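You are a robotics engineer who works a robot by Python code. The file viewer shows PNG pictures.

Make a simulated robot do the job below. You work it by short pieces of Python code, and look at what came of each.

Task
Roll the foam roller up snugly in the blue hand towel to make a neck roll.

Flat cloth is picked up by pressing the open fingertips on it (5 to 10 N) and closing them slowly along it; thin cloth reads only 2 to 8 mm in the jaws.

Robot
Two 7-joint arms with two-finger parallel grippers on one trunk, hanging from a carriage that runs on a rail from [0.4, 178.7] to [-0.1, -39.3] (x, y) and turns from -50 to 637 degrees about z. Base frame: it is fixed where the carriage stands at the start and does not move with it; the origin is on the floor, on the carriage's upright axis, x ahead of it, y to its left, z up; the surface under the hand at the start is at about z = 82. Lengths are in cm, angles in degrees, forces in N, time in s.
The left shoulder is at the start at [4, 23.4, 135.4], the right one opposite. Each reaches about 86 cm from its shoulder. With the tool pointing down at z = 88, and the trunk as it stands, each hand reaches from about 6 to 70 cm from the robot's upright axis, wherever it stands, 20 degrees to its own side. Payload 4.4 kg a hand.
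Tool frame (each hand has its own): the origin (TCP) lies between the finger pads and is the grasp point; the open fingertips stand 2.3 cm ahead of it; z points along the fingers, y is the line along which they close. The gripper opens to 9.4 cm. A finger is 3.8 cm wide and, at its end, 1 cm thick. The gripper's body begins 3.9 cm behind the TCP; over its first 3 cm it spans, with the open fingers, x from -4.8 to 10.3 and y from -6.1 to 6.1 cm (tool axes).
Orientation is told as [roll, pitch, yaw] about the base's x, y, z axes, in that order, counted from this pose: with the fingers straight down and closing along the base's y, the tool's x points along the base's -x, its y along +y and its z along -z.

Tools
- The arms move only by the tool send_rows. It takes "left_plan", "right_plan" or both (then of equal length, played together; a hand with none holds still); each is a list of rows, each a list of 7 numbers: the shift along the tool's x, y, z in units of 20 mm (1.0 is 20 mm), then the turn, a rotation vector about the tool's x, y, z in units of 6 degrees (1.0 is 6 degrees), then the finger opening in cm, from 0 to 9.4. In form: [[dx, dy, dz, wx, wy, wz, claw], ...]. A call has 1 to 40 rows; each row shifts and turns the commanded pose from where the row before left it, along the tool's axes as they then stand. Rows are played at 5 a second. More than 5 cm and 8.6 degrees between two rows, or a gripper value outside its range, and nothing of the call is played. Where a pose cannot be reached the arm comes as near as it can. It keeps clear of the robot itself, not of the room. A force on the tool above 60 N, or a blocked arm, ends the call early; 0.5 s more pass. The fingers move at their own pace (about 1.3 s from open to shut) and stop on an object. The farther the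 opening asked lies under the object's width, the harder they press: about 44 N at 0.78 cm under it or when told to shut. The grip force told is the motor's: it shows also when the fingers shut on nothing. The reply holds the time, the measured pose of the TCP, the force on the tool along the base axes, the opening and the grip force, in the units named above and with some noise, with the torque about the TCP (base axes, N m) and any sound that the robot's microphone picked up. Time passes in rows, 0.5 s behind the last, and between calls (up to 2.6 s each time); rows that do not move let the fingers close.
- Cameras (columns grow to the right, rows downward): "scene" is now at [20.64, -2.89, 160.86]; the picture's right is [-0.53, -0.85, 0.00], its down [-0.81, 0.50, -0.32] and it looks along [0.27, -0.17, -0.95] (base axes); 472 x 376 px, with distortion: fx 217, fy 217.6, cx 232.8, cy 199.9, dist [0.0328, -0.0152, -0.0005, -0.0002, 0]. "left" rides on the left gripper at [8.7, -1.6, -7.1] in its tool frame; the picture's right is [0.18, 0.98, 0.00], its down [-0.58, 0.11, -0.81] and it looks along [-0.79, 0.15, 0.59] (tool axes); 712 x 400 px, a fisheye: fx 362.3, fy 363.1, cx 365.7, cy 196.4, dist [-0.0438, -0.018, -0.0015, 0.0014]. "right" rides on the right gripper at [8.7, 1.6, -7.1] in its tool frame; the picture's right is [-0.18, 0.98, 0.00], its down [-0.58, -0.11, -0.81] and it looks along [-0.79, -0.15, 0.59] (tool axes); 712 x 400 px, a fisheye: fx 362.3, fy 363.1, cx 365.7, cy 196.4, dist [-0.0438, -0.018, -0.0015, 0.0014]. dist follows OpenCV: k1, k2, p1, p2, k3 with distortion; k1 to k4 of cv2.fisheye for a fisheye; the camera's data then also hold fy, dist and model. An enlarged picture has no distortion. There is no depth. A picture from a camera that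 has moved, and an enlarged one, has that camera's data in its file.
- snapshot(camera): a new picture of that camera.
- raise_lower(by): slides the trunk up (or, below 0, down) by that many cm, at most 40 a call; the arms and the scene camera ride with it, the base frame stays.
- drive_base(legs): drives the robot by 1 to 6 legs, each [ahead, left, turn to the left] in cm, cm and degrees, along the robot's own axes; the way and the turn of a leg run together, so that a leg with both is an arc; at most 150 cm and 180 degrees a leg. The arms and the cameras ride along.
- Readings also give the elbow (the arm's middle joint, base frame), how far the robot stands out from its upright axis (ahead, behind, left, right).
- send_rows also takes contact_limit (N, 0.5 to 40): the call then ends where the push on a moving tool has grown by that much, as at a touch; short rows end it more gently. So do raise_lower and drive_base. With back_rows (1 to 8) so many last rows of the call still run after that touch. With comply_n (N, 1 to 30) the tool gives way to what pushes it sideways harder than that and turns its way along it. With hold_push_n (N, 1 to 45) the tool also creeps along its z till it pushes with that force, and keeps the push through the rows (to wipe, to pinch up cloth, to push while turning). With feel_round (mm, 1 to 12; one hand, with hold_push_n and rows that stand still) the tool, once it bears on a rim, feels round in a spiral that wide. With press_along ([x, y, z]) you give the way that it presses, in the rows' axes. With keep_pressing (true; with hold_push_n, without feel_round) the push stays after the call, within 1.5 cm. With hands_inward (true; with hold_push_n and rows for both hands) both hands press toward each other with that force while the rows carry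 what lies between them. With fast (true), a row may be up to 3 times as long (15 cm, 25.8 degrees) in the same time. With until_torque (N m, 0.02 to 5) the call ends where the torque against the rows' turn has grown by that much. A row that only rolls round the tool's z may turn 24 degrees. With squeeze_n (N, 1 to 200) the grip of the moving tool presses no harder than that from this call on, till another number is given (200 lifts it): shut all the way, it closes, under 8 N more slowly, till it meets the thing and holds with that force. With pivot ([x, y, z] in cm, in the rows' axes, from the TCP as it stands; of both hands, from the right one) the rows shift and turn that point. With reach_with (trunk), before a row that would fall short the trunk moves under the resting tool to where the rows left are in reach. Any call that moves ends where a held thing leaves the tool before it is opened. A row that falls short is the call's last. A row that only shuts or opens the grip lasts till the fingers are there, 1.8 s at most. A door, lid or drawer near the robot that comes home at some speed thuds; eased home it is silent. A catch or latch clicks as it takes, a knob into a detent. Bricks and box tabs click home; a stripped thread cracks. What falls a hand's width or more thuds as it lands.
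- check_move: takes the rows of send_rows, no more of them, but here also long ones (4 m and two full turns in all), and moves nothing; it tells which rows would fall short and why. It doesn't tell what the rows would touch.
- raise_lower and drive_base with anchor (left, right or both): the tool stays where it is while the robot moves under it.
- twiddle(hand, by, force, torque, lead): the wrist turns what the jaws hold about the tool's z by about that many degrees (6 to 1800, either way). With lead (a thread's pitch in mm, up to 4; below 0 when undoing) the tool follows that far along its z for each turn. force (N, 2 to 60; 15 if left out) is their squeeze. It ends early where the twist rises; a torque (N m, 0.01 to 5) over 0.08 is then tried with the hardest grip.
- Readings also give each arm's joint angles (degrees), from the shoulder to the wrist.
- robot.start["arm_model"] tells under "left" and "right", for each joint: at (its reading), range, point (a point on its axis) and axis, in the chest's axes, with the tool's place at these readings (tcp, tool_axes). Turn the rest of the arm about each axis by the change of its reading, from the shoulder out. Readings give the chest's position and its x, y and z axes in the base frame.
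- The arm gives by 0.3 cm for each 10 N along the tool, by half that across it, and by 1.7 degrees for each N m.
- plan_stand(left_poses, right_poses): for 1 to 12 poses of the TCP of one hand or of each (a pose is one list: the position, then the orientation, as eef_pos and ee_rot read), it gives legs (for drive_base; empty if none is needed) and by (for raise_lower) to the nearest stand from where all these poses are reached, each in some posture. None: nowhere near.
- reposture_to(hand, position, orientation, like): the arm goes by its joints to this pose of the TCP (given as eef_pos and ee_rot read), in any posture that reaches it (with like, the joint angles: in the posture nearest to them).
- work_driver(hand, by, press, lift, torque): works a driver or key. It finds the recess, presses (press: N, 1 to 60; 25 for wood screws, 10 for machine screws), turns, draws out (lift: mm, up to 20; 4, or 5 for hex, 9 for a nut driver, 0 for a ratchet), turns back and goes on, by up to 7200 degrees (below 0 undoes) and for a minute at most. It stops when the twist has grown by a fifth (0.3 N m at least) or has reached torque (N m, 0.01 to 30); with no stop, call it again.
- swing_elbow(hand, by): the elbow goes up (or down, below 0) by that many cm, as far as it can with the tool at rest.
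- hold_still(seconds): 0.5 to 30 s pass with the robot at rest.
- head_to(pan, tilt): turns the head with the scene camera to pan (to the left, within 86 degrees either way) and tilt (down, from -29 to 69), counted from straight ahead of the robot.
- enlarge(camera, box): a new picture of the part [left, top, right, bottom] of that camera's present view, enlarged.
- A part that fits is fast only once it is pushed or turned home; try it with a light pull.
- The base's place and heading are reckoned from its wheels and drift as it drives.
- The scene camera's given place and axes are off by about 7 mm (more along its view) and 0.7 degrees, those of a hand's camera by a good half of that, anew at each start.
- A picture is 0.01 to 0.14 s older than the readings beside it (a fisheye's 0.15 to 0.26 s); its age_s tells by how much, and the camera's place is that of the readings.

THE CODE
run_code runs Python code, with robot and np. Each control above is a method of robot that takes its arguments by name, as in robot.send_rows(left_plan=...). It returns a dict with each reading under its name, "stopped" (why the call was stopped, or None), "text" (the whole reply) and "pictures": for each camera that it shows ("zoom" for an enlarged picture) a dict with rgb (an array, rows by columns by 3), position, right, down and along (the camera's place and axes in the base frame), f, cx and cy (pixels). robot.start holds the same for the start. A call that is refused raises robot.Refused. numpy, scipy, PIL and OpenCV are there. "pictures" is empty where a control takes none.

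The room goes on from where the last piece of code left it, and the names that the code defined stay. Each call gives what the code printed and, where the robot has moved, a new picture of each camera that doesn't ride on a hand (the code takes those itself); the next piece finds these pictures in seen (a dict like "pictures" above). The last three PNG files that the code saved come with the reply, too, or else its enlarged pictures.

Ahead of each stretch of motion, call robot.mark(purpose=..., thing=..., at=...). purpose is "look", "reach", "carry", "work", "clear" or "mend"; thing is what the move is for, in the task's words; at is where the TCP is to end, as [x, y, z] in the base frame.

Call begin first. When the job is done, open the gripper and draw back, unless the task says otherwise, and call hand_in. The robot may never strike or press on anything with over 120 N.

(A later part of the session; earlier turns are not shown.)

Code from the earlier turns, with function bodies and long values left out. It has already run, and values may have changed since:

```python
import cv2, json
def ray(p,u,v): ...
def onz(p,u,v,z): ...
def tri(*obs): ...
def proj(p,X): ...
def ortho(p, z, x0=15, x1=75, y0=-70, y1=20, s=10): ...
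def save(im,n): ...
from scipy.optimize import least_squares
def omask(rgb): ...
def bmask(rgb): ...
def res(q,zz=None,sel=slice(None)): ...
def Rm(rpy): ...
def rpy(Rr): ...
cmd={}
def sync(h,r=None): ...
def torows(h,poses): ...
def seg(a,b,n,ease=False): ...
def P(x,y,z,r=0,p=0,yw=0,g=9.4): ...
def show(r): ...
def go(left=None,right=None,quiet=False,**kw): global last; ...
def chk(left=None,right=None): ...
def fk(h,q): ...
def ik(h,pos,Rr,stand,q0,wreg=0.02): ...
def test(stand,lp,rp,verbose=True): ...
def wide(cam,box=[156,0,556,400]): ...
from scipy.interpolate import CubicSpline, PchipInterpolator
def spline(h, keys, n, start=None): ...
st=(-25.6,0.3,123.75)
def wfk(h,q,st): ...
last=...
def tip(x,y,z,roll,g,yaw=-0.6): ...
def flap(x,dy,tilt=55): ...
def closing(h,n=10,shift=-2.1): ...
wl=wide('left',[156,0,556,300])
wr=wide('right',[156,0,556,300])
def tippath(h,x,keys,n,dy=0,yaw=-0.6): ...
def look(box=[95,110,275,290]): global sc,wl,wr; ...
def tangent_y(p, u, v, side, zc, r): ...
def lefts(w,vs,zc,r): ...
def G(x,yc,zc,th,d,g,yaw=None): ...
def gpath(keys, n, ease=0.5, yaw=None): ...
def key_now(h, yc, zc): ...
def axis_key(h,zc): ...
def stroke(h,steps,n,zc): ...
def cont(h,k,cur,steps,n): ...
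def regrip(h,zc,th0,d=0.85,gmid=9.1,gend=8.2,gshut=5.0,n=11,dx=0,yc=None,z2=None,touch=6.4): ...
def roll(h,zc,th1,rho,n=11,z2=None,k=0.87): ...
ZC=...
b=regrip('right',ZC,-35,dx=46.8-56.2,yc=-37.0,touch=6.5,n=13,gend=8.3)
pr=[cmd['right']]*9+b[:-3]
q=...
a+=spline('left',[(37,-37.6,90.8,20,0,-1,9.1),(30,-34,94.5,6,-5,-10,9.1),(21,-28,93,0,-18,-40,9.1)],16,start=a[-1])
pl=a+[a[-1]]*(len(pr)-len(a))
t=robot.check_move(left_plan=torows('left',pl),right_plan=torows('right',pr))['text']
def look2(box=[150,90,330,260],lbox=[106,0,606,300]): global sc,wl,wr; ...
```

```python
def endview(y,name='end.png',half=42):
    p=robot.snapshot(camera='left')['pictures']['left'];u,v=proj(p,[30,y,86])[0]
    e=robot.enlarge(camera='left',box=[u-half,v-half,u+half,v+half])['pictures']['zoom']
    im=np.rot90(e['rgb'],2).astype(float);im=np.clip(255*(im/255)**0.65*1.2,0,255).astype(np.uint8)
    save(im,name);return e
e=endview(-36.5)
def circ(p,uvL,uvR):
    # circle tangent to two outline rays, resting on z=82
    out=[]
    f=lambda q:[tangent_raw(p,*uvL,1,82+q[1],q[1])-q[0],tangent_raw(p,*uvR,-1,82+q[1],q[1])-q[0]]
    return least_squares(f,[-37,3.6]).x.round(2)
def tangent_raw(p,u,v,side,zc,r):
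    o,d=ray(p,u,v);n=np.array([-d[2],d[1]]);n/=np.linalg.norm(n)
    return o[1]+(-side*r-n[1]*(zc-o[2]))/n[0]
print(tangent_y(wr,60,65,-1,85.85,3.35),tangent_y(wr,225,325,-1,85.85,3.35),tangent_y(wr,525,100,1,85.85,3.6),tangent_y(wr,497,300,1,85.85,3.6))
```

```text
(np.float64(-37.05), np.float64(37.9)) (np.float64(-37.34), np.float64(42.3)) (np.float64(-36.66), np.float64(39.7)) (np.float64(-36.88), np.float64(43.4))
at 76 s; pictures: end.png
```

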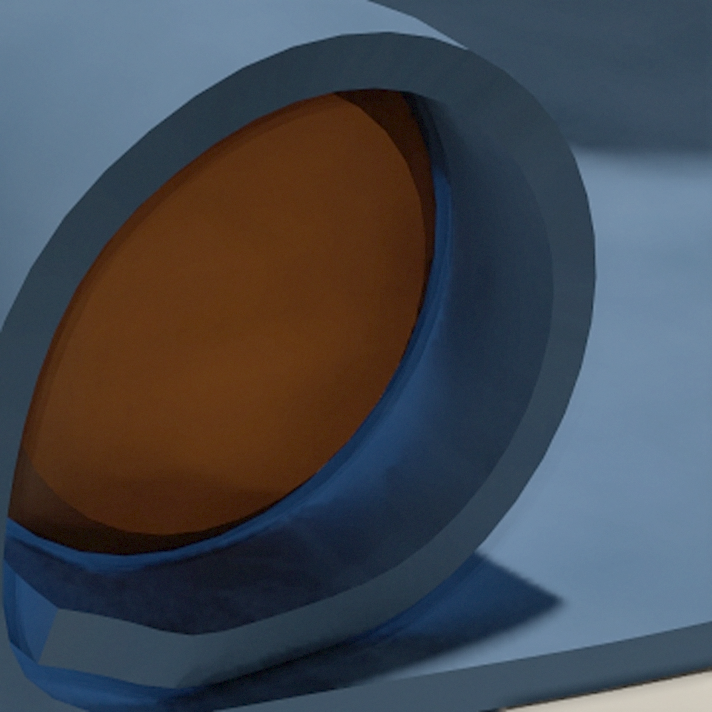

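```python
YAW=-0.8
def grip_roll(yc,zc,th1,rho,touch,z2=None,d=0.75,k=0.88,x=46.8):
    a=axis_key('right',zc);th=a[3];z2=zc if z2 is None else z2
    rows=[G(x,yc,zc,th,d,touch+0.7),G(x,yc,zc,th,d,5.0),G(x,yc,zc,th,d,5.0)]
    adv=k*rho*np.radians(th1-th);n=int(np.ceil(abs(th1-th)/6.6))
    rows+=gpath([[x,yc,zc,th,d,5.0],[x,yc-adv,z2,th1,d,5.0]],n,ease=.4)
    t=robot.check_move(right_plan=torows('right',rows))['text']
    assert t.startswith('every row'),t
    robot.mark(purpose='work',thing='roll the foam roller up in the towel',at=[float(v) for v in rows[-1][0].round(1)])
    r=go(right=rows,quiet=True);brief(r);return yc-adv,r
def brief(r): print(r['right_eef_pos'],r['right_ee_rot'],'F',r['right_wrist_force'],'T',r['right_wrist_torque'],'op',r['right_opening'],r['right_grip_force'],'J',r['right_joint angles'],r['stopped'])
def swing_back(zc,th0,touch,gmid=9.4,gend=8.6,back=0.25,d=0.75):
    x,y,_,th,d0,_=axis_key('right',zc)
    rows=[G(x,y,zc,th,d0-0.3,min(gmid,touch+0.9)),G(x,y,zc,th-1.5,d0-0.8,min(gmid,touch+1.9)),G(x,y,zc,th-6,d0-1.1,gmid)]
    n=int(np.ceil((th-6-th0)/6.6))
    mid=gpath([[x,y,zc,th-6,d0-1.1,gmid],[x,y+back/2,zc,0,-0.3,gmid],[x,y+back,zc,th0+8,0.1,gmid],[x,y+back,zc,th0,d-0.3,gmid]],n,ease=.3)
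    if gend<gmid-0.3: mid[-2][2]=gend;mid[-1][2]=gend
    rows+=mid
    t=robot.check_move(right_plan=torows('right',rows))['text']
    assert t.startswith('every row'),t
    robot.mark(purpose='reach',thing='towel roll, new grip further back',at=[float(v) for v in rows[-1][0].round(1)])
    r=go(right=rows,quiet=True);brief(r);return y+back
def where(zc):
    # outline of the roll in the right hand's picture (camera offset +0.4 in y)
    pass
y,r=grip_roll(-36.8,85.85,37,3.5,6.8)
y=swing_back(85.85,-37,r['right_opening'],gmid=9.2,gend=8.6);print(y)
look2();e=endview(y,'wl.png',48)
```

```text
[46.61, -41.61, 87.12] [36.8, -0.3, -0.6] F [0.0, -0.3, 0.1] T [-0.04, 0.0, -0.01] op 6.41 8.1 J [57.5, 49.4, -85.7, 102.8, 91.2, -46.2, 42.9] None
[46.59, -39.34, 87.39] [-37.3, -0.4, -0.7] F [-0.7, 0.1, 0.3] T [0.01, 0.04, 0.02] op 8.62 0.2 J [77.5, 18.1, -112.4, 93.9, 69.9, -102.3, 83.0] None
-40.42044214922262
at 84 s; pictures: scene, wr.png, sc.png, wl.png
```

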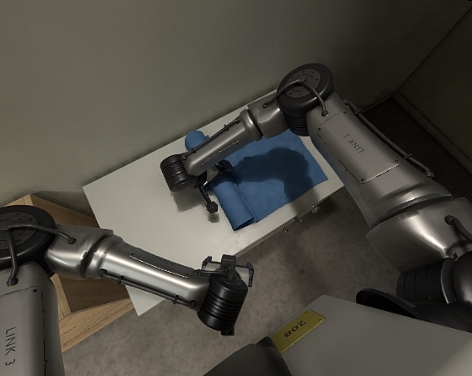

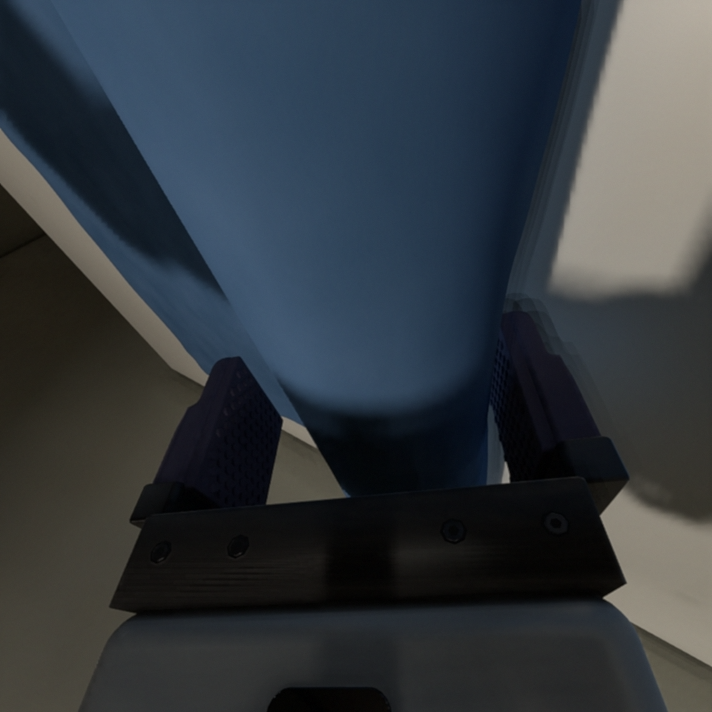

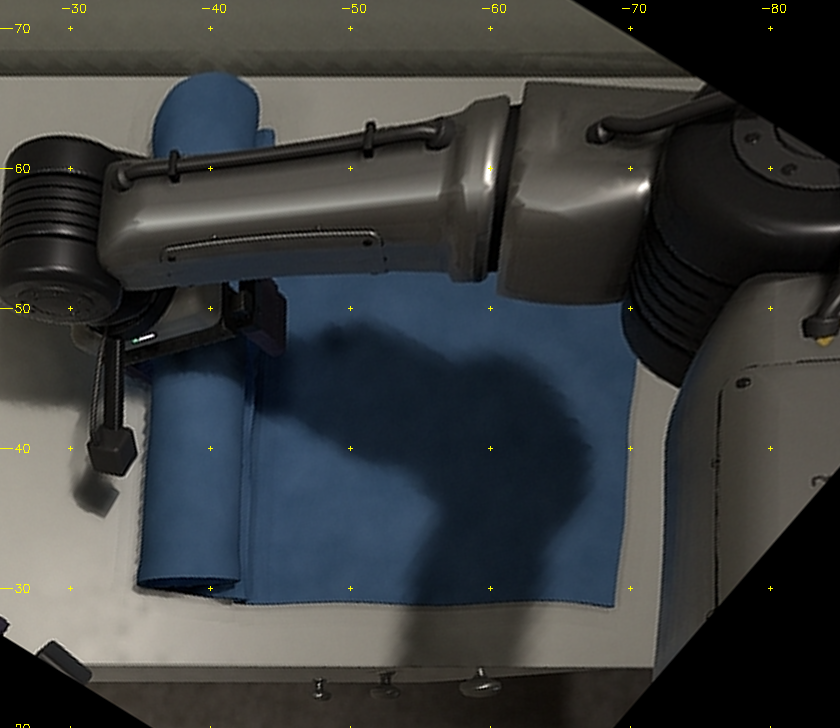

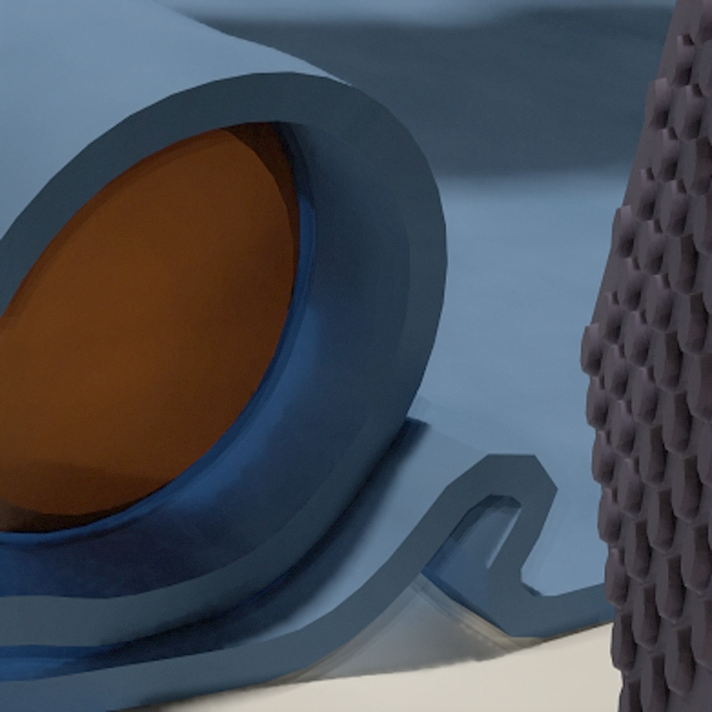

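```python
e=endview(-38.6,'end.png',62)
s=robot.enlarge(camera='scene',box=[200,165,275,240])['pictures']['zoom']
save(cv2.resize(s['rgb'],None,fx=1.7,fy=1.7,interpolation=cv2.INTER_CUBIC),'sc.png')
def onx(p,u,v,x):
    o,d=ray(p,u,v);return (o+d*(x-o[0])/d[0]).round(2)
def endortho(e,x,y0,y1,z0=81,z1=92,s=50):
    ys=np.arange(y1,y0,-1/s);zs=np.arange(z1,z0,-1/s);Zz,Y=np.meshgrid(zs,ys,indexing='ij')
    uv=proj(e,np.stack([np.full(Y.size,x),Y.ravel(),Zz.ravel()],1)).reshape(Y.shape+(2,)).astype(np.float32)
    im=cv2.remap(e['rgb'],uv[...,0],uv[...,1],cv2.INTER_CUBIC).astype(float)
    im=np.clip(255*(im/255)**0.65*1.2,0,255).astype(np.uint8).copy()
    for y in range(int(np.ceil(y0)),int(y1)+1):
        c=int((y1-y)*s);cv2.line(im,(c,0),(c,8),(255,255,0));cv2.putText(im,str(y),(c-14,22),0,.4,(255,255,0))
    for zz in range(z0,z1):
        c=int((z1-zz)*s);cv2.line(im,(0,c),(8,c),(255,255,0));cv2.putText(im,str(zz),(10,c+4),0,.4,(255,255,0))
    return im
save(endortho(e,30,-47,-32),'eo.png')
```

```text
at 84 s; pictures: end.png, sc.png, eo.png
```

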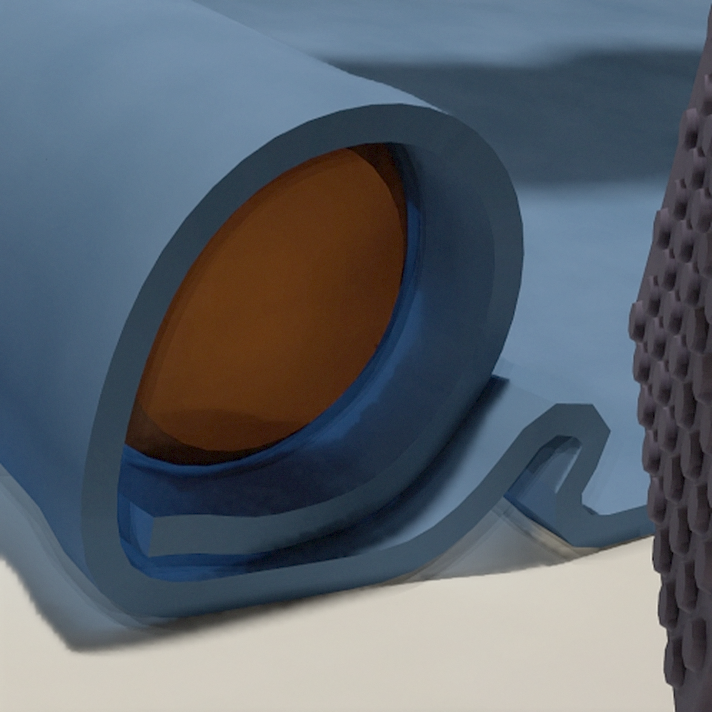

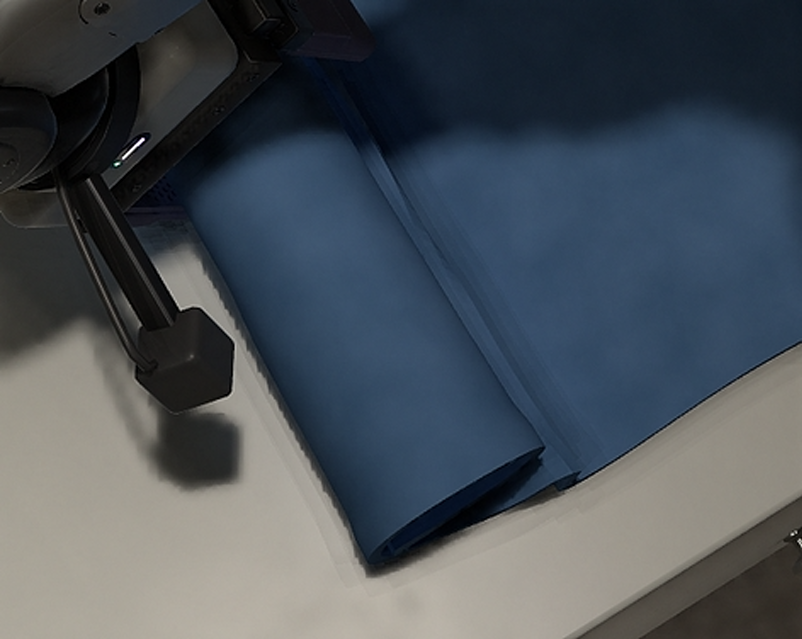

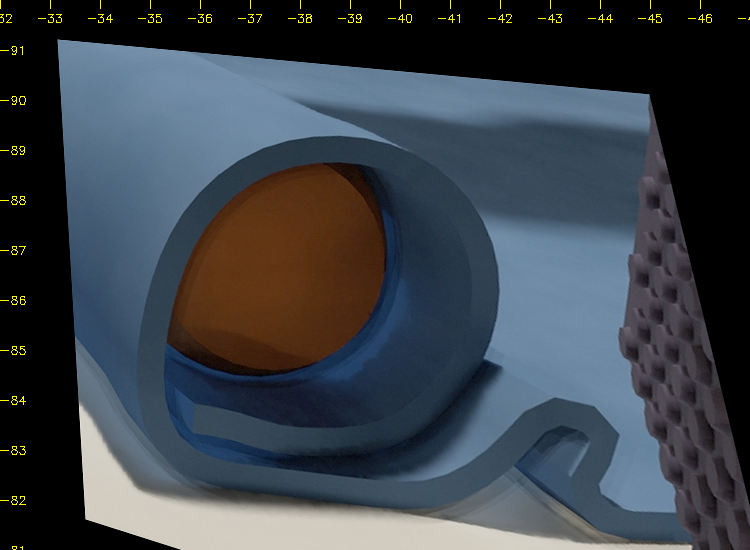

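```python
print(tangent_y(wr,75,40,-1,85.85,3.4),tangent_y(wr,250,345,-1,85.85,3.4),tangent_y(wr,562,100,1,85.85,3.6),tangent_y(wr,505,300,1,85.85,3.6))
ZC=85.95;XR=54.5;YC=-39.0;YAW=-0.8
k=axis_key('right',85.85)
robot.mark(purpose='mend',thing='towel roll that turned back; wind the ridge in',at=[54.5,-39.9,87.2])
rows=gpath([k,[47.3,-39.2,85.95,-36,0.2,9.2],[53,YC-.1,85.95,-35,0.2,9.2],[XR,YC-.1,ZC,-36,0.5,8.8]],7)
for p,g in zip(rows,(8.6,9.2,9.2,9.2,9.2,9.2,8.6)): p[2]=g
rows+=[G(XR,YC-.1,ZC,-36,0.75,7.5)]+[G(XR,YC-.1,ZC,-36,0.75,5.0)]*2
rows+=gpath([[XR,YC-.1,ZC,-36,.75,5],[XR,YC-.1,ZC+.05,37,.75,5]],12,ease=.4)
t=robot.check_move(right_plan=torows('right',rows))['text'];print(t)
if t.startswith('every row'):
    r=go(right=rows,squeeze_n=15,quiet=True);brief(r)
    look2();e=endview(-38.8,'end.png',62);save(endortho(e,30,-47,-32),'eo.png')
```

```text
(np.float64(-39.97), np.float64(37.7)) (np.float64(-40.56), np.float64(43.1)) (np.float64(-39.43), np.float64(39.7)) (np.float64(-40.03), np.float64(43.5))
every row is in reach
[54.38, -40.08, 87.32] [36.9, -0.5, -0.8] F [0.0, 0.1, 0.3] T [-0.05, -0.02, 0.01] op 6.34 12.7 J [60.4, 40.5, -83.0, 86.7, 98.6, -51.1, 34.0] None
at 91 s; pictures: scene, sc.png, end.png, eo.png
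```

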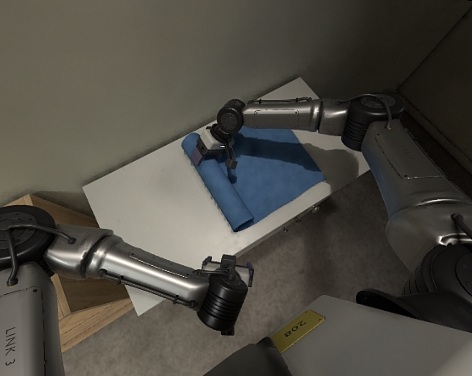

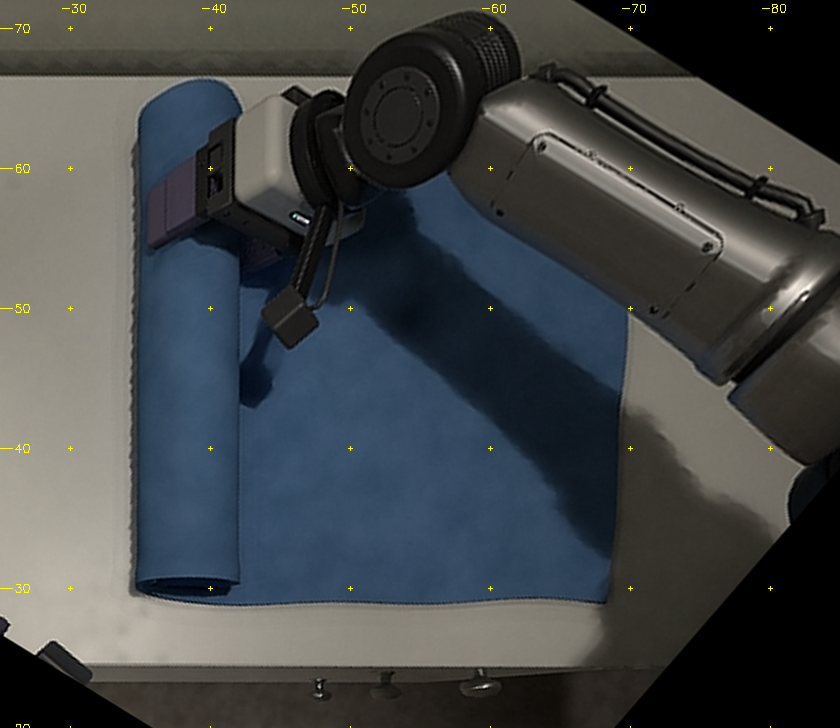

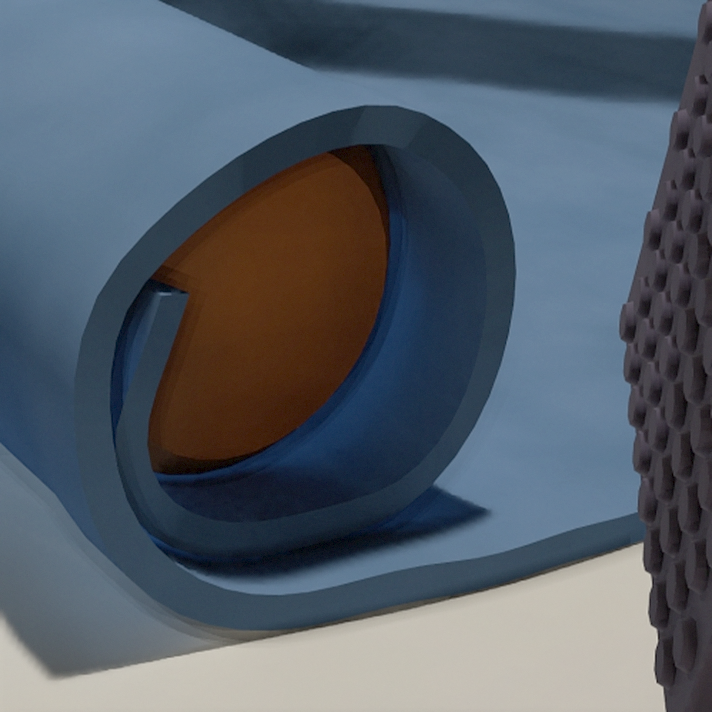

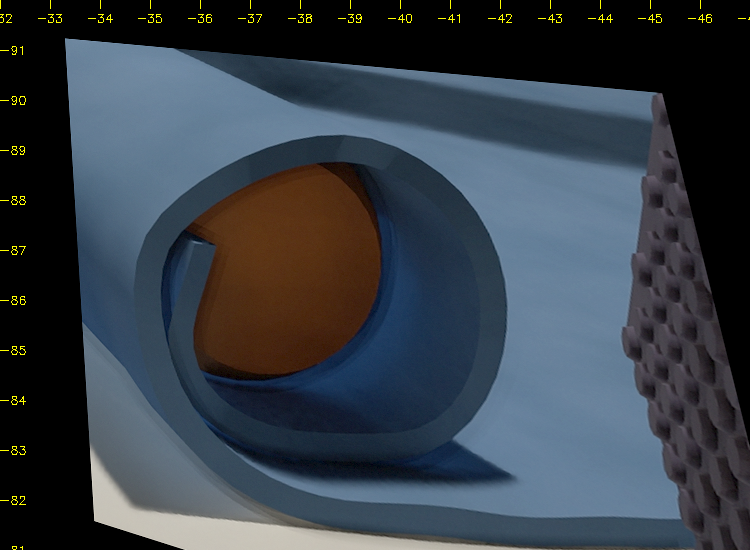

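```python
XL=36.2;ZC=86.05;YC=-39.1;TL=-28;YL=-38.9
def asrow(p): return (*p[0],*rpy(p[1]),p[2])
pre=G(XL,YL,ZC,TL,-4.5,9.4);gl=G(XL,YL,ZC,TL,0.7,9.4)
a=spline('left',[(30,-31.5,94.8,-16,-7,-15,9.4),asrow(pre),asrow(gl)],15)
a+=[G(XL,YL,ZC,TL,0.7,5.0)]*2
for p in a[8:]: print(p[0].round(1),rpy(p[1]).round(0))
t=robot.check_move(left_plan=torows('left',a))['text'];print(t)
if t.startswith('every row'):
    robot.mark(purpose='reach',thing='towel roll, to hold it while the right hand regrips',at=[float(v) for v in gl[0].round(1)])
    r=go(left=a,squeeze_n=15);look2()
```

```text
[ 32.9 -32.8  94.4] [-22.  -4.  -8.]
[ 34.7 -33.8  93.7] [-25.  -2.  -4.]
[ 35.9 -34.8  92.9] [-27.  -0.  -2.]
[ 36.2 -35.7  92. ] [-28.   0.  -1.]
[ 36.2 -36.7  90.6] [-28.   0.  -1.]
[ 36.2 -37.5  88.8] [-28.   0.  -1.]
[ 36.2 -38.1  87.5] [-28.   0.  -1.]
[ 36.2 -38.1  87.5] [-28.   0.  -1.]
[ 36.2 -38.1  87.5] [-28.   0.  -1.]
every row is in reach
left [36.27, -38.04, 87.32] [-27.7, -0.2, -0.7] F [-0.3, 0.5, 0.0] T [0.02, 0.01, 0.01] op 6.59 12.1 J [66.4, 10.2, -102.0, 103.5, 59.1, -53.3, 98.8] el [37.8, 1.69, 108.47]
right [54.33, -40.03, 87.29] [36.9, -0.5, -0.7] F [0.3, -1.0, 0.2] T [-0.03, -0.02, 0.06] op 6.34 12.6 J [60.4, 40.5, -83.1, 86.7, 98.4, -51.1, 34.1] el [30.84, -71.14, 109.06]
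stopped None base [0.02, -25.45, 0.3] chest [0.08, -25.74, 123.87] t 96.8
["left joints allow a turn about the tool's z of: [360.0, -120.0]"]
at 97 s; pictures: scene, wl.png, wr.png, sc.png
```

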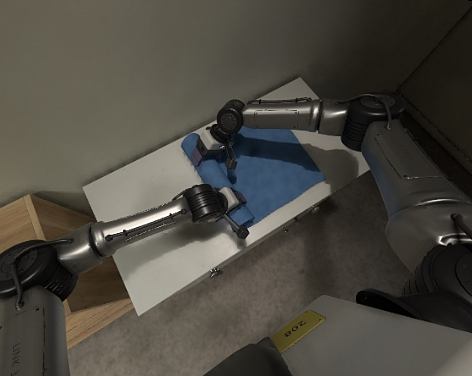

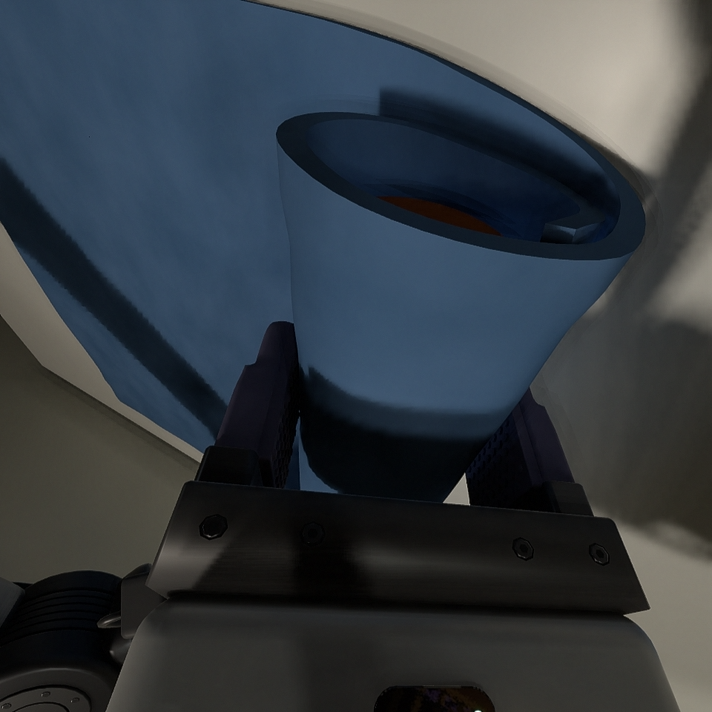

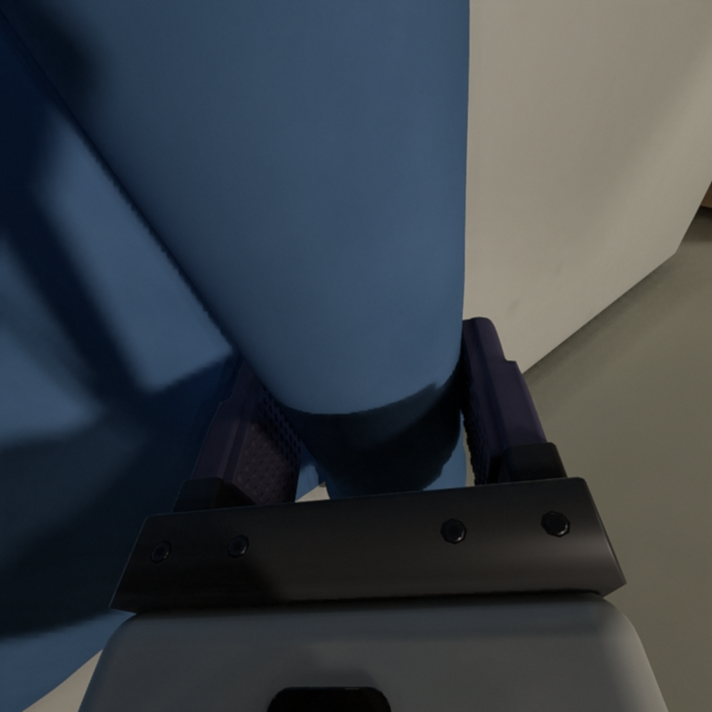

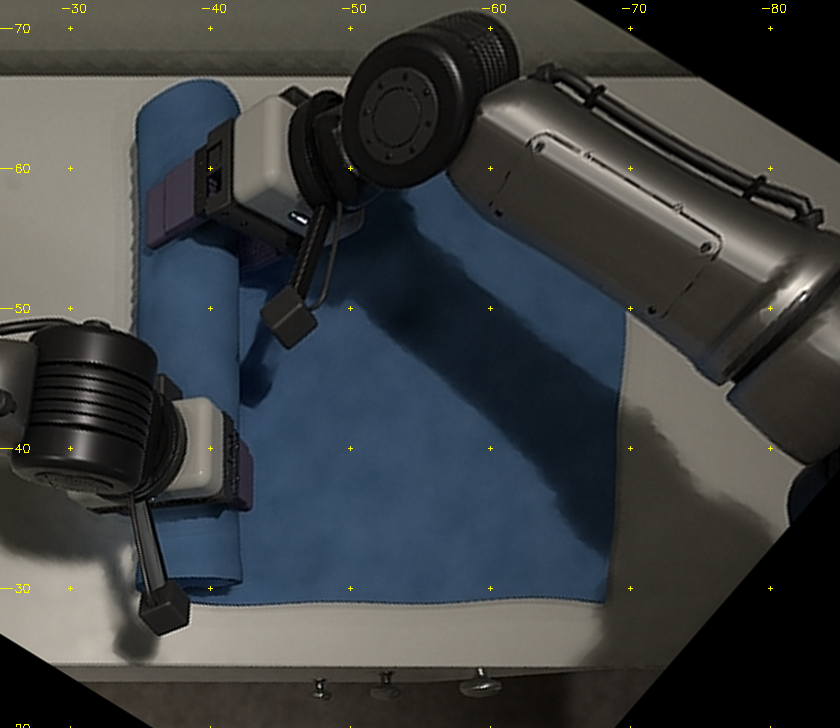

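```python
def rswing(zc,yc,th0,dback=-0.4,d=0.7,gend=9.0):
    x,y,_,th,d0,_=axis_key('right',zc);op=last['right_opening']
    rows=[G(x,y,zc,th,d0,min(9.4,op+1.1)),G(x,y,zc,th-1.5,d0-0.7,9.4)]
    n=int(np.ceil((th-1.5-th0)/6.5))
    rows+=gpath([[x,y,zc,th-1.5,d0-0.7,9.4],[x,(y+yc)/2,zc,th-16,dback,9.4],[x,yc,zc,th0+14,dback,9.4],[x,yc,zc,th0,d,9.4]],n,ease=.3)
    if gend<9.1: rows[-1][2]=gend
    rows+=[G(x,yc,zc,th0,d,5.0)]*2
    t=robot.check_move(right_plan=torows('right',rows))['text'];assert t.startswith('every row'),t
    robot.mark(purpose='reach',thing='towel roll, new grip further back',at=[float(v) for v in rows[-1][0].round(1)])
    r=go(right=rows,quiet=True);brief(r);return r
def rturn(zc,th1,z2=None,adv=0,lback=0.0,close=True,ld=0.7):
    x,y,_,th,d,_=axis_key('right',zc);z2=zc if z2 is None else z2
    n=int(np.ceil((th1-th)/6.4))
    R_=[cmd['right']]+gpath([[x,y,zc,th,d,5],[x,y-adv,z2,th1,d,5]],n,ease=.4)
    xl,yl,_,tl,dl,_=axis_key('left',zc)
    L_=[[cmd['left'][0],cmd['left'][1],9.4]]
    if lback or adv or z2!=zc:
        K=[[xl,yl,zc,tl,dl,9.4],[xl,yl-adv*.25,zc,tl,dl-lback,9.4],[xl,yl-adv*.8,z2,tl,dl-lback,9.4],[xl,yl-adv,z2,tl,ld,9.4]]
        f=PchipInterpolator([0,.25,.75,1],np.array(K));L_+=[G(*f((i+1)/n)) for i in range(n)]
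    else: L_+=[L_[0]]*n
    if close: L_+=[[L_[-1][0],L_[-1][1],5.0]]*2;R_+=[R_[-1]]*2
    t=robot.check_move(left_plan=torows('left',L_),right_plan=torows('right',R_))['text'];assert t.startswith('every row'),t
    robot.mark(purpose='work',thing='roll the foam roller up in the towel',at=[float(v) for v in R_[-1][0].round(1)])
    r=go(L_,R_,quiet=True);brief(r);print('  left',r['left_eef_pos'],r['left_wrist_force'],r['left_opening'],r['left_grip_force']);return r
r=rswing(ZC,-39.0,-37)
r=rturn(ZC,38)
look2()
```

```text
[54.46, -38.04, 87.43] [-37.0, -0.1, -0.5] F [-0.2, 0.5, 0.6] T [-0.01, 0.0, 0.02] op 6.56 12.4 J [78.2, 11.8, -111.8, 75.2, 70.6, -98.5, 70.0] None
[54.4, -40.06, 87.3] [37.9, -0.4, -0.4] F [0.5, -1.2, -0.1] T [-0.02, -0.02, 0.19] op 6.55 13.2 J [59.9, 40.4, -82.5, 86.2, 99.6, -51.1, 32.8] None
  left [36.31, -38.15, 87.31] [-0.1, 1.4, 1.2] 6.58 12.0
at 109 s; pictures: scene, wl.png, wr.png, sc.png
```

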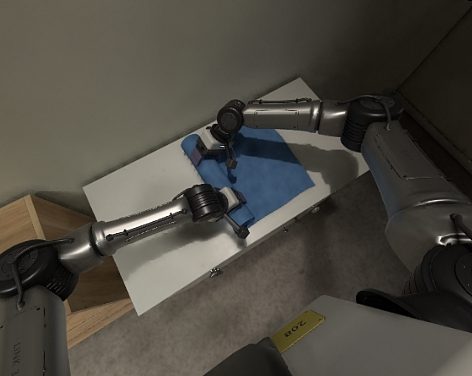

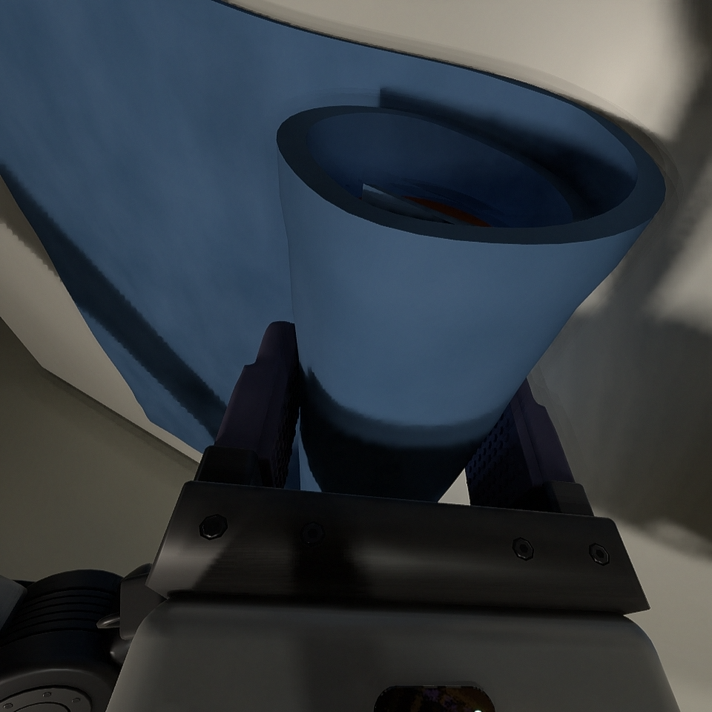

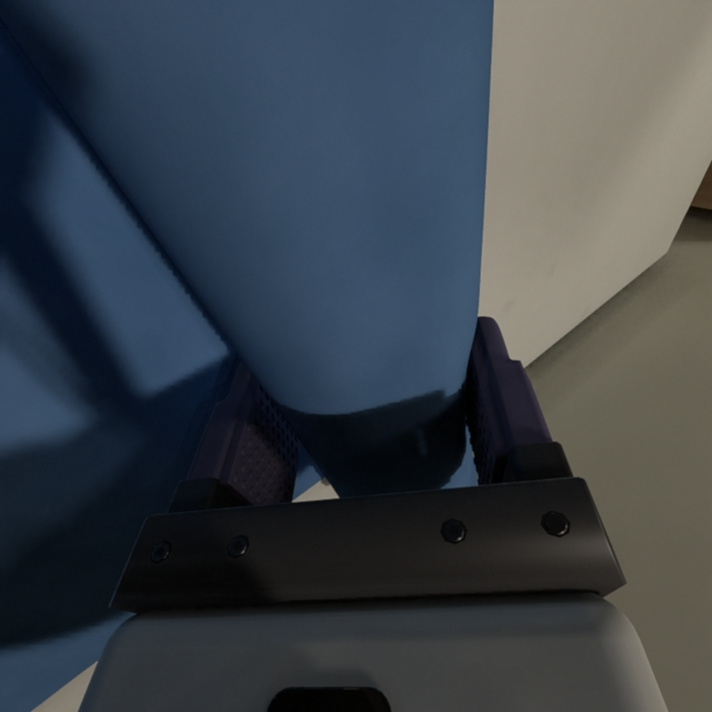

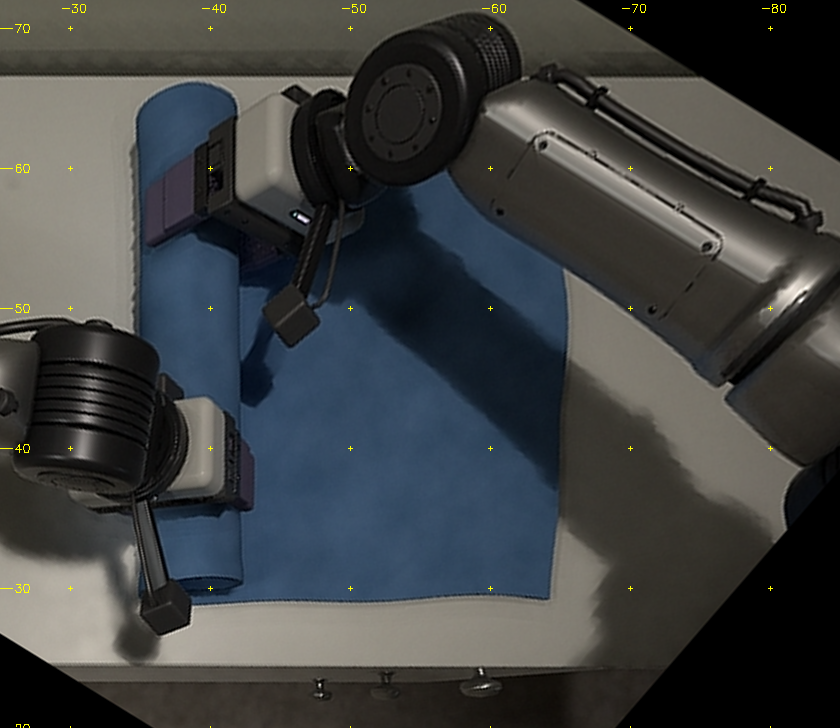

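```python
r=rswing(ZC,-39.0,-37)
r=rturn(ZC,38)
r=rswing(ZC,-39.1,-37)
r=rturn(ZC,39,z2=86.35);ZC=86.35
look2()
```

```text
[54.39, -37.91, 87.44] [-37.0, -0.2, -0.5] F [-0.7, 1.0, -0.9] T [-0.01, 0.05, 0.02] op 6.58 12.5 J [78.0, 11.5, -112.0, 74.7, 70.7, -98.2, 70.0] None
[54.41, -40.01, 87.44] [38.0, -0.4, -0.8] F [0.4, 0.7, -0.5] T [0.01, -0.01, 0.06] op 6.57 12.2 J [60.3, 40.4, -83.0, 86.2, 99.9, -50.6, 33.0] None
  left [36.3, -38.1, 87.35] [-0.3, -0.1, 1.2] 6.79 12.2
[54.4, -38.16, 87.41] [-36.8, -0.4, -0.9] F [-0.3, 1.0, 0.2] T [-0.01, -0.03, -0.02] op 6.82 13.0 J [78.1, 11.8, -112.1, 75.0, 70.8, -98.0, 70.3] None
[54.5, -40.14, 87.72] [39.0, -0.3, -0.7] F [0.9, -1.2, -0.5] T [-0.02, -0.06, 0.17] op 6.82 12.7 J [60.2, 40.8, -82.6, 86.3, 101.3, -50.5, 31.9] None
  left [36.29, -38.18, 87.79] [0.0, 1.1, 0.1] 6.8 12.5
at 134 s; pictures: scene, wl.png, wr.png, sc.png
```

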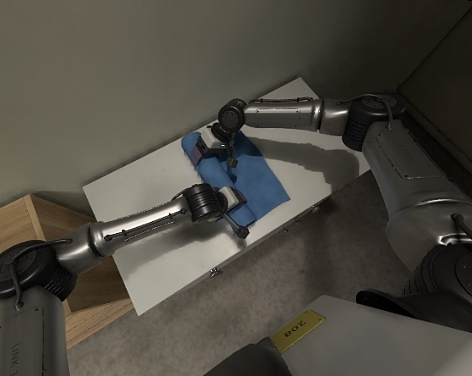

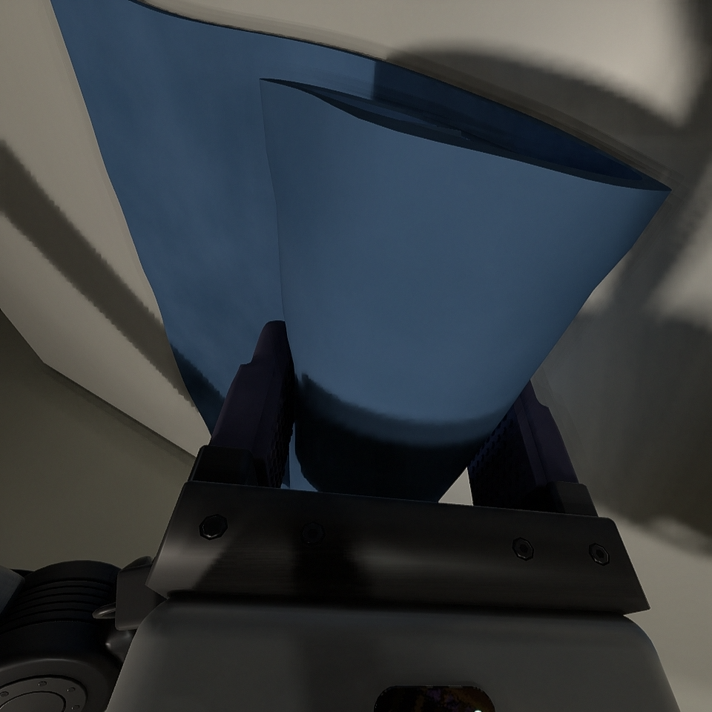

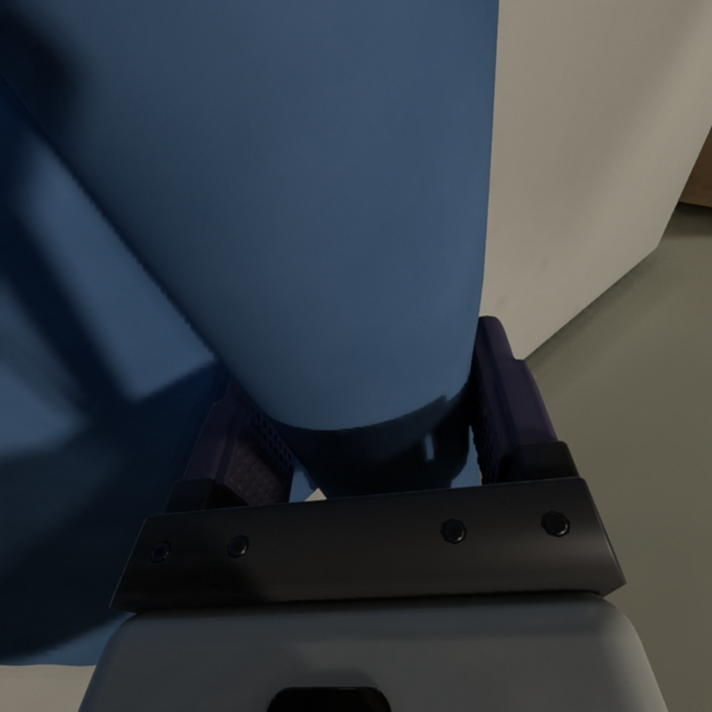

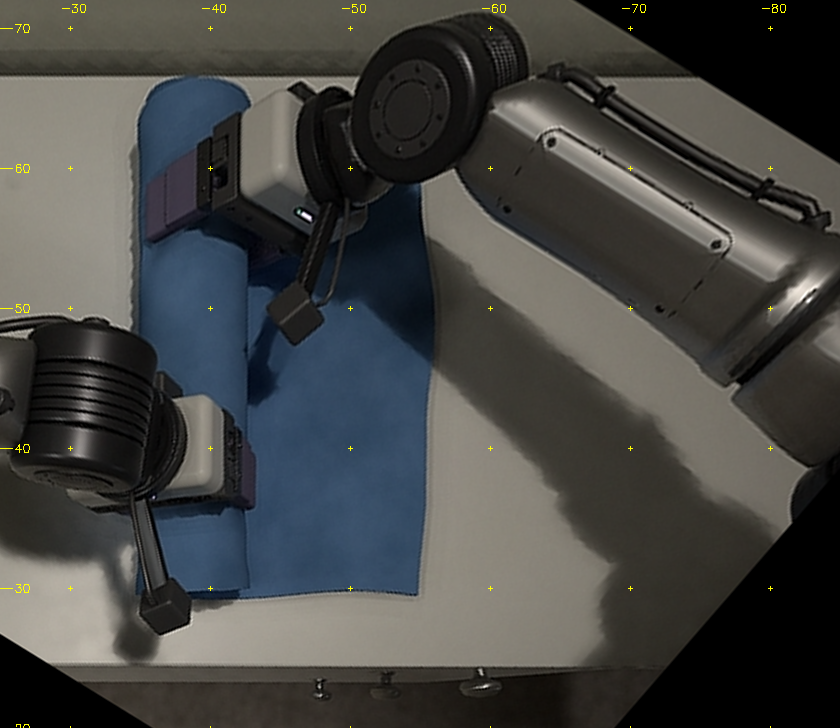

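```python
r=rswing(ZC,-39.1,-38,dback=-0.9,gend=9.4)
r=rturn(ZC,39,z2=86.5);ZC=86.5
r=rswing(ZC,-39.05,-38,dback=-1.2,gend=9.4)
r=rturn(ZC,40)
look2()
```

```text
[54.4, -38.1, 87.76] [-37.9, -0.1, -1.0] F [-0.8, 0.7, 0.8] T [-0.06, -0.08, -0.09] op 6.83 12.3 J [78.3, 11.4, -112.2, 74.7, 71.0, -99.0, 70.2] None
[54.36, -40.03, 87.7] [38.8, -0.4, -0.5] F [0.0, -0.9, 0.2] T [-0.03, 0.05, 0.09] op 6.78 12.2 J [60.3, 40.8, -82.7, 86.4, 101.0, -50.5, 31.9] None
  left [36.34, -38.16, 87.79] [0.1, 0.4, -0.2] 6.92 12.2
Traceback (most recent call last):
  File "code44", line 4, in <module>
    r=rswing(ZC,-39.05,-38,dback=-1.2,gend=9.4)
  File "code42", line 11, in rswing
    r=go(right=rows,quiet=True);brief(r);return r
  File "code5", line 38, in go
    r=robot.send_rows(**a,**kw);last=r
Refused: row 8 steps farther than a row can; nothing moved
at 147 s; pictures: scene
```

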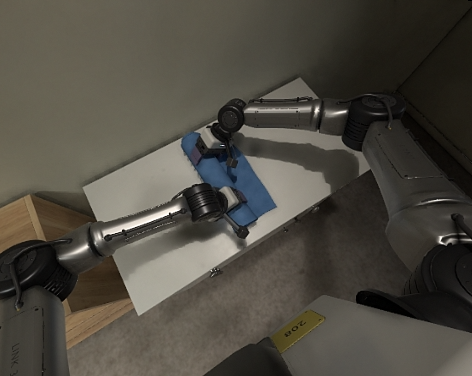

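```python
def rswing(zc,yc,th0,dback=-1.2,d=0.7):
    x,y,_,th,d0,_=axis_key('right',zc);op=last['right_opening']
    rows=[G(x,y,zc,th,d0,min(9.4,op+1.2)),G(x,y,zc,th-1.5,d0-0.7,9.4)]
    n=int(np.ceil((th-1.5-th0)/6.5));fd=PchipInterpolator([0,.25,.78,1],[d0-0.7,dback,dback,d])
    for i in range(1,n+1):
        t=i/n;u=.6*t+.4*(3*t*t-2*t**3)
        rows.append(G(x,y+(yc-y)*u,zc,th-1.5+(th0-th+1.5)*u,float(fd(t)),9.4))
    rows+=[G(x,yc,zc,th0,d,5.0)]*2
    t=robot.check_move(right_plan=torows('right',rows))['text'];assert t.startswith('every row'),t
    robot.mark(purpose='reach',thing='towel roll, new grip further back',at=[float(v) for v in rows[-1][0].round(1)])
    r=go(right=rows,quiet=True);brief(r);return r
r=rswing(ZC,-39.05,-38)
r=rturn(ZC,40)
look2()
```

```text
[54.31, -37.92, 87.87] [-38.0, -0.2, -0.6] F [0.9, 0.7, -0.6] T [0.03, -0.04, 0.0] op 7.05 12.5 J [79.6, 11.0, -113.9, 75.1, 72.4, -98.2, 70.6] None
[54.44, -40.01, 87.82] [40.0, -0.2, -0.7] F [0.7, -0.7, -0.5] T [-0.06, -0.04, 0.11] op 7.06 12.9 J [60.3, 40.9, -83.1, 86.1, 103.0, -49.6, 30.6] None
  left [36.29, -38.15, 87.8] [-0.5, -0.6, -0.5] 7.05 13.8
at 160 s; pictures: scene, wl.png, wr.png, sc.png
```

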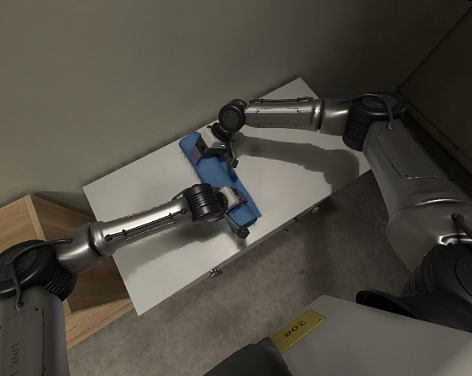

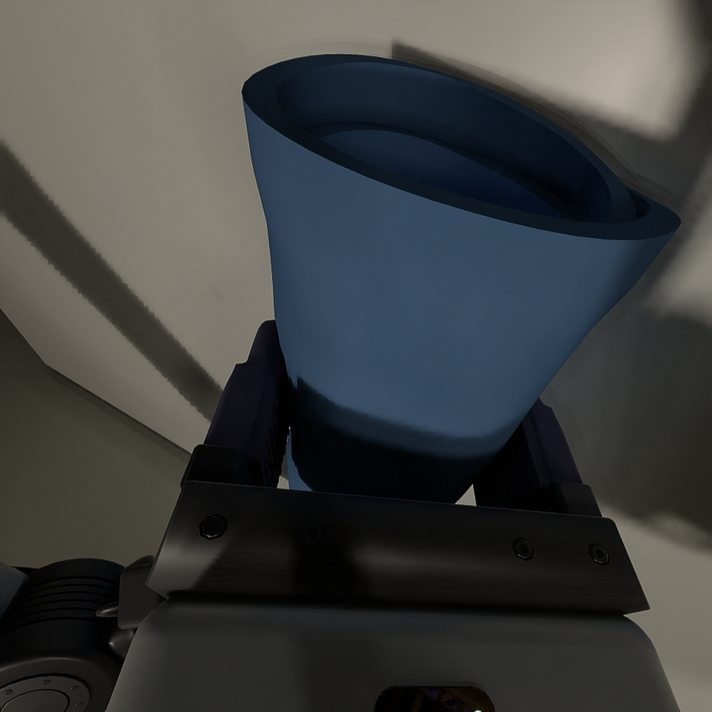

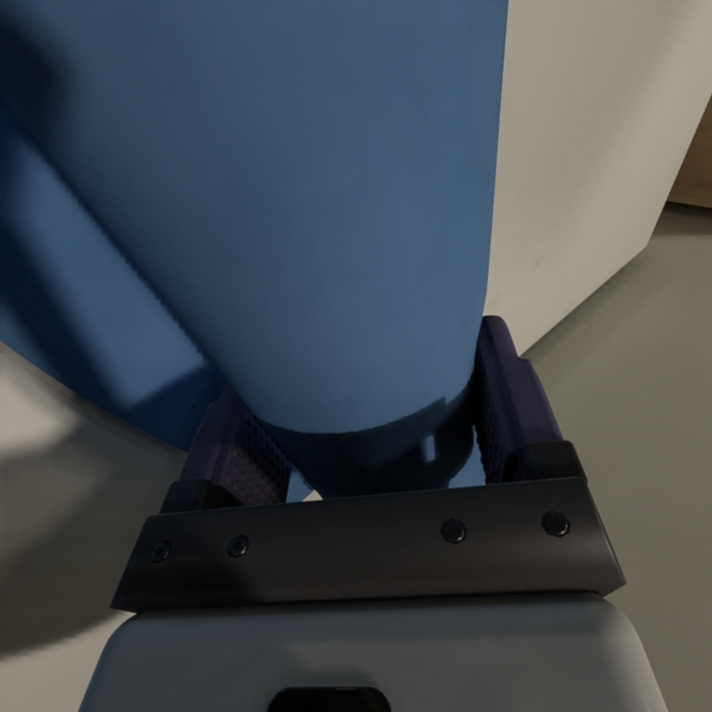

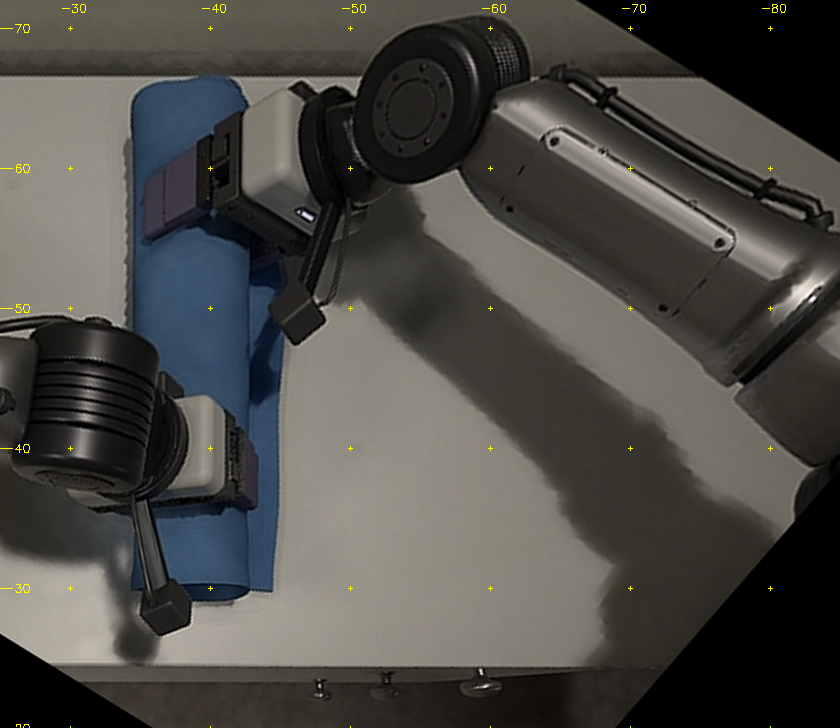

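```python
def rroll(zc,th1,adv,zkeys,close=True,lz=None):
    x,y,_,th,d,_=axis_key('right',zc);xl,yl,_,tl,dl,_=axis_key('left',zc)
    n=int(np.ceil((th1-th)/6.2));fz=PchipInterpolator(*zip(*zkeys))
    R_=[cmd['right']];L_=[[cmd['left'][0],cmd['left'][1],9.4]]
    for i in range(1,n+1):
        t=i/n;u=.6*t+.4*(3*t*t-2*t**3);z=float(fz(u))
        R_.append(G(x,y-adv*u,z,th+(th1-th)*u,d,5.0));L_.append(G(xl,yl-adv*u,z,tl,dl,9.4))
    if close: L_+=[[L_[-1][0],L_[-1][1],5.0]]*2;R_+=[R_[-1]]*2
    t=robot.check_move(left_plan=torows('left',L_),right_plan=torows('right',R_))['text'];assert t.startswith('every row'),t
    robot.mark(purpose='work',thing='roll the foam roller up in the towel',at=[float(v) for v in R_[-1][0].round(1)])
    r=go(L_,R_,quiet=True);brief(r);print('  left',r['left_eef_pos'],r['left_wrist_force'],r['left_opening'],r['left_grip_force']);return r
r=rswing(ZC,-39.05,-38)
r=rroll(ZC,36,4.5,[(0,ZC),(.25,86.25),(1,86.2)]);ZC=86.2
look2()
```

```text
[54.31, -37.85, 87.68] [-38.1, -0.3, -0.7] F [-0.1, -0.3, 0.3] T [-0.02, -0.04, 0.02] op 7.05 12.9 J [79.2, 10.8, -113.8, 74.7, 72.2, -98.3, 70.6] None
[54.54, -44.36, 87.7] [35.8, -0.2, -0.7] F [0.0, -0.5, 1.0] T [-0.12, 0.01, -0.02] op 7.05 11.9 J [63.0, 44.6, -86.2, 86.1, 103.6, -51.5, 29.1] None
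  left [36.33, -42.49, 87.59] [-0.4, -0.1, 0.6] 7.04 12.0
at 172 s; pictures: scene, wl.png, wr.png, sc.png
```

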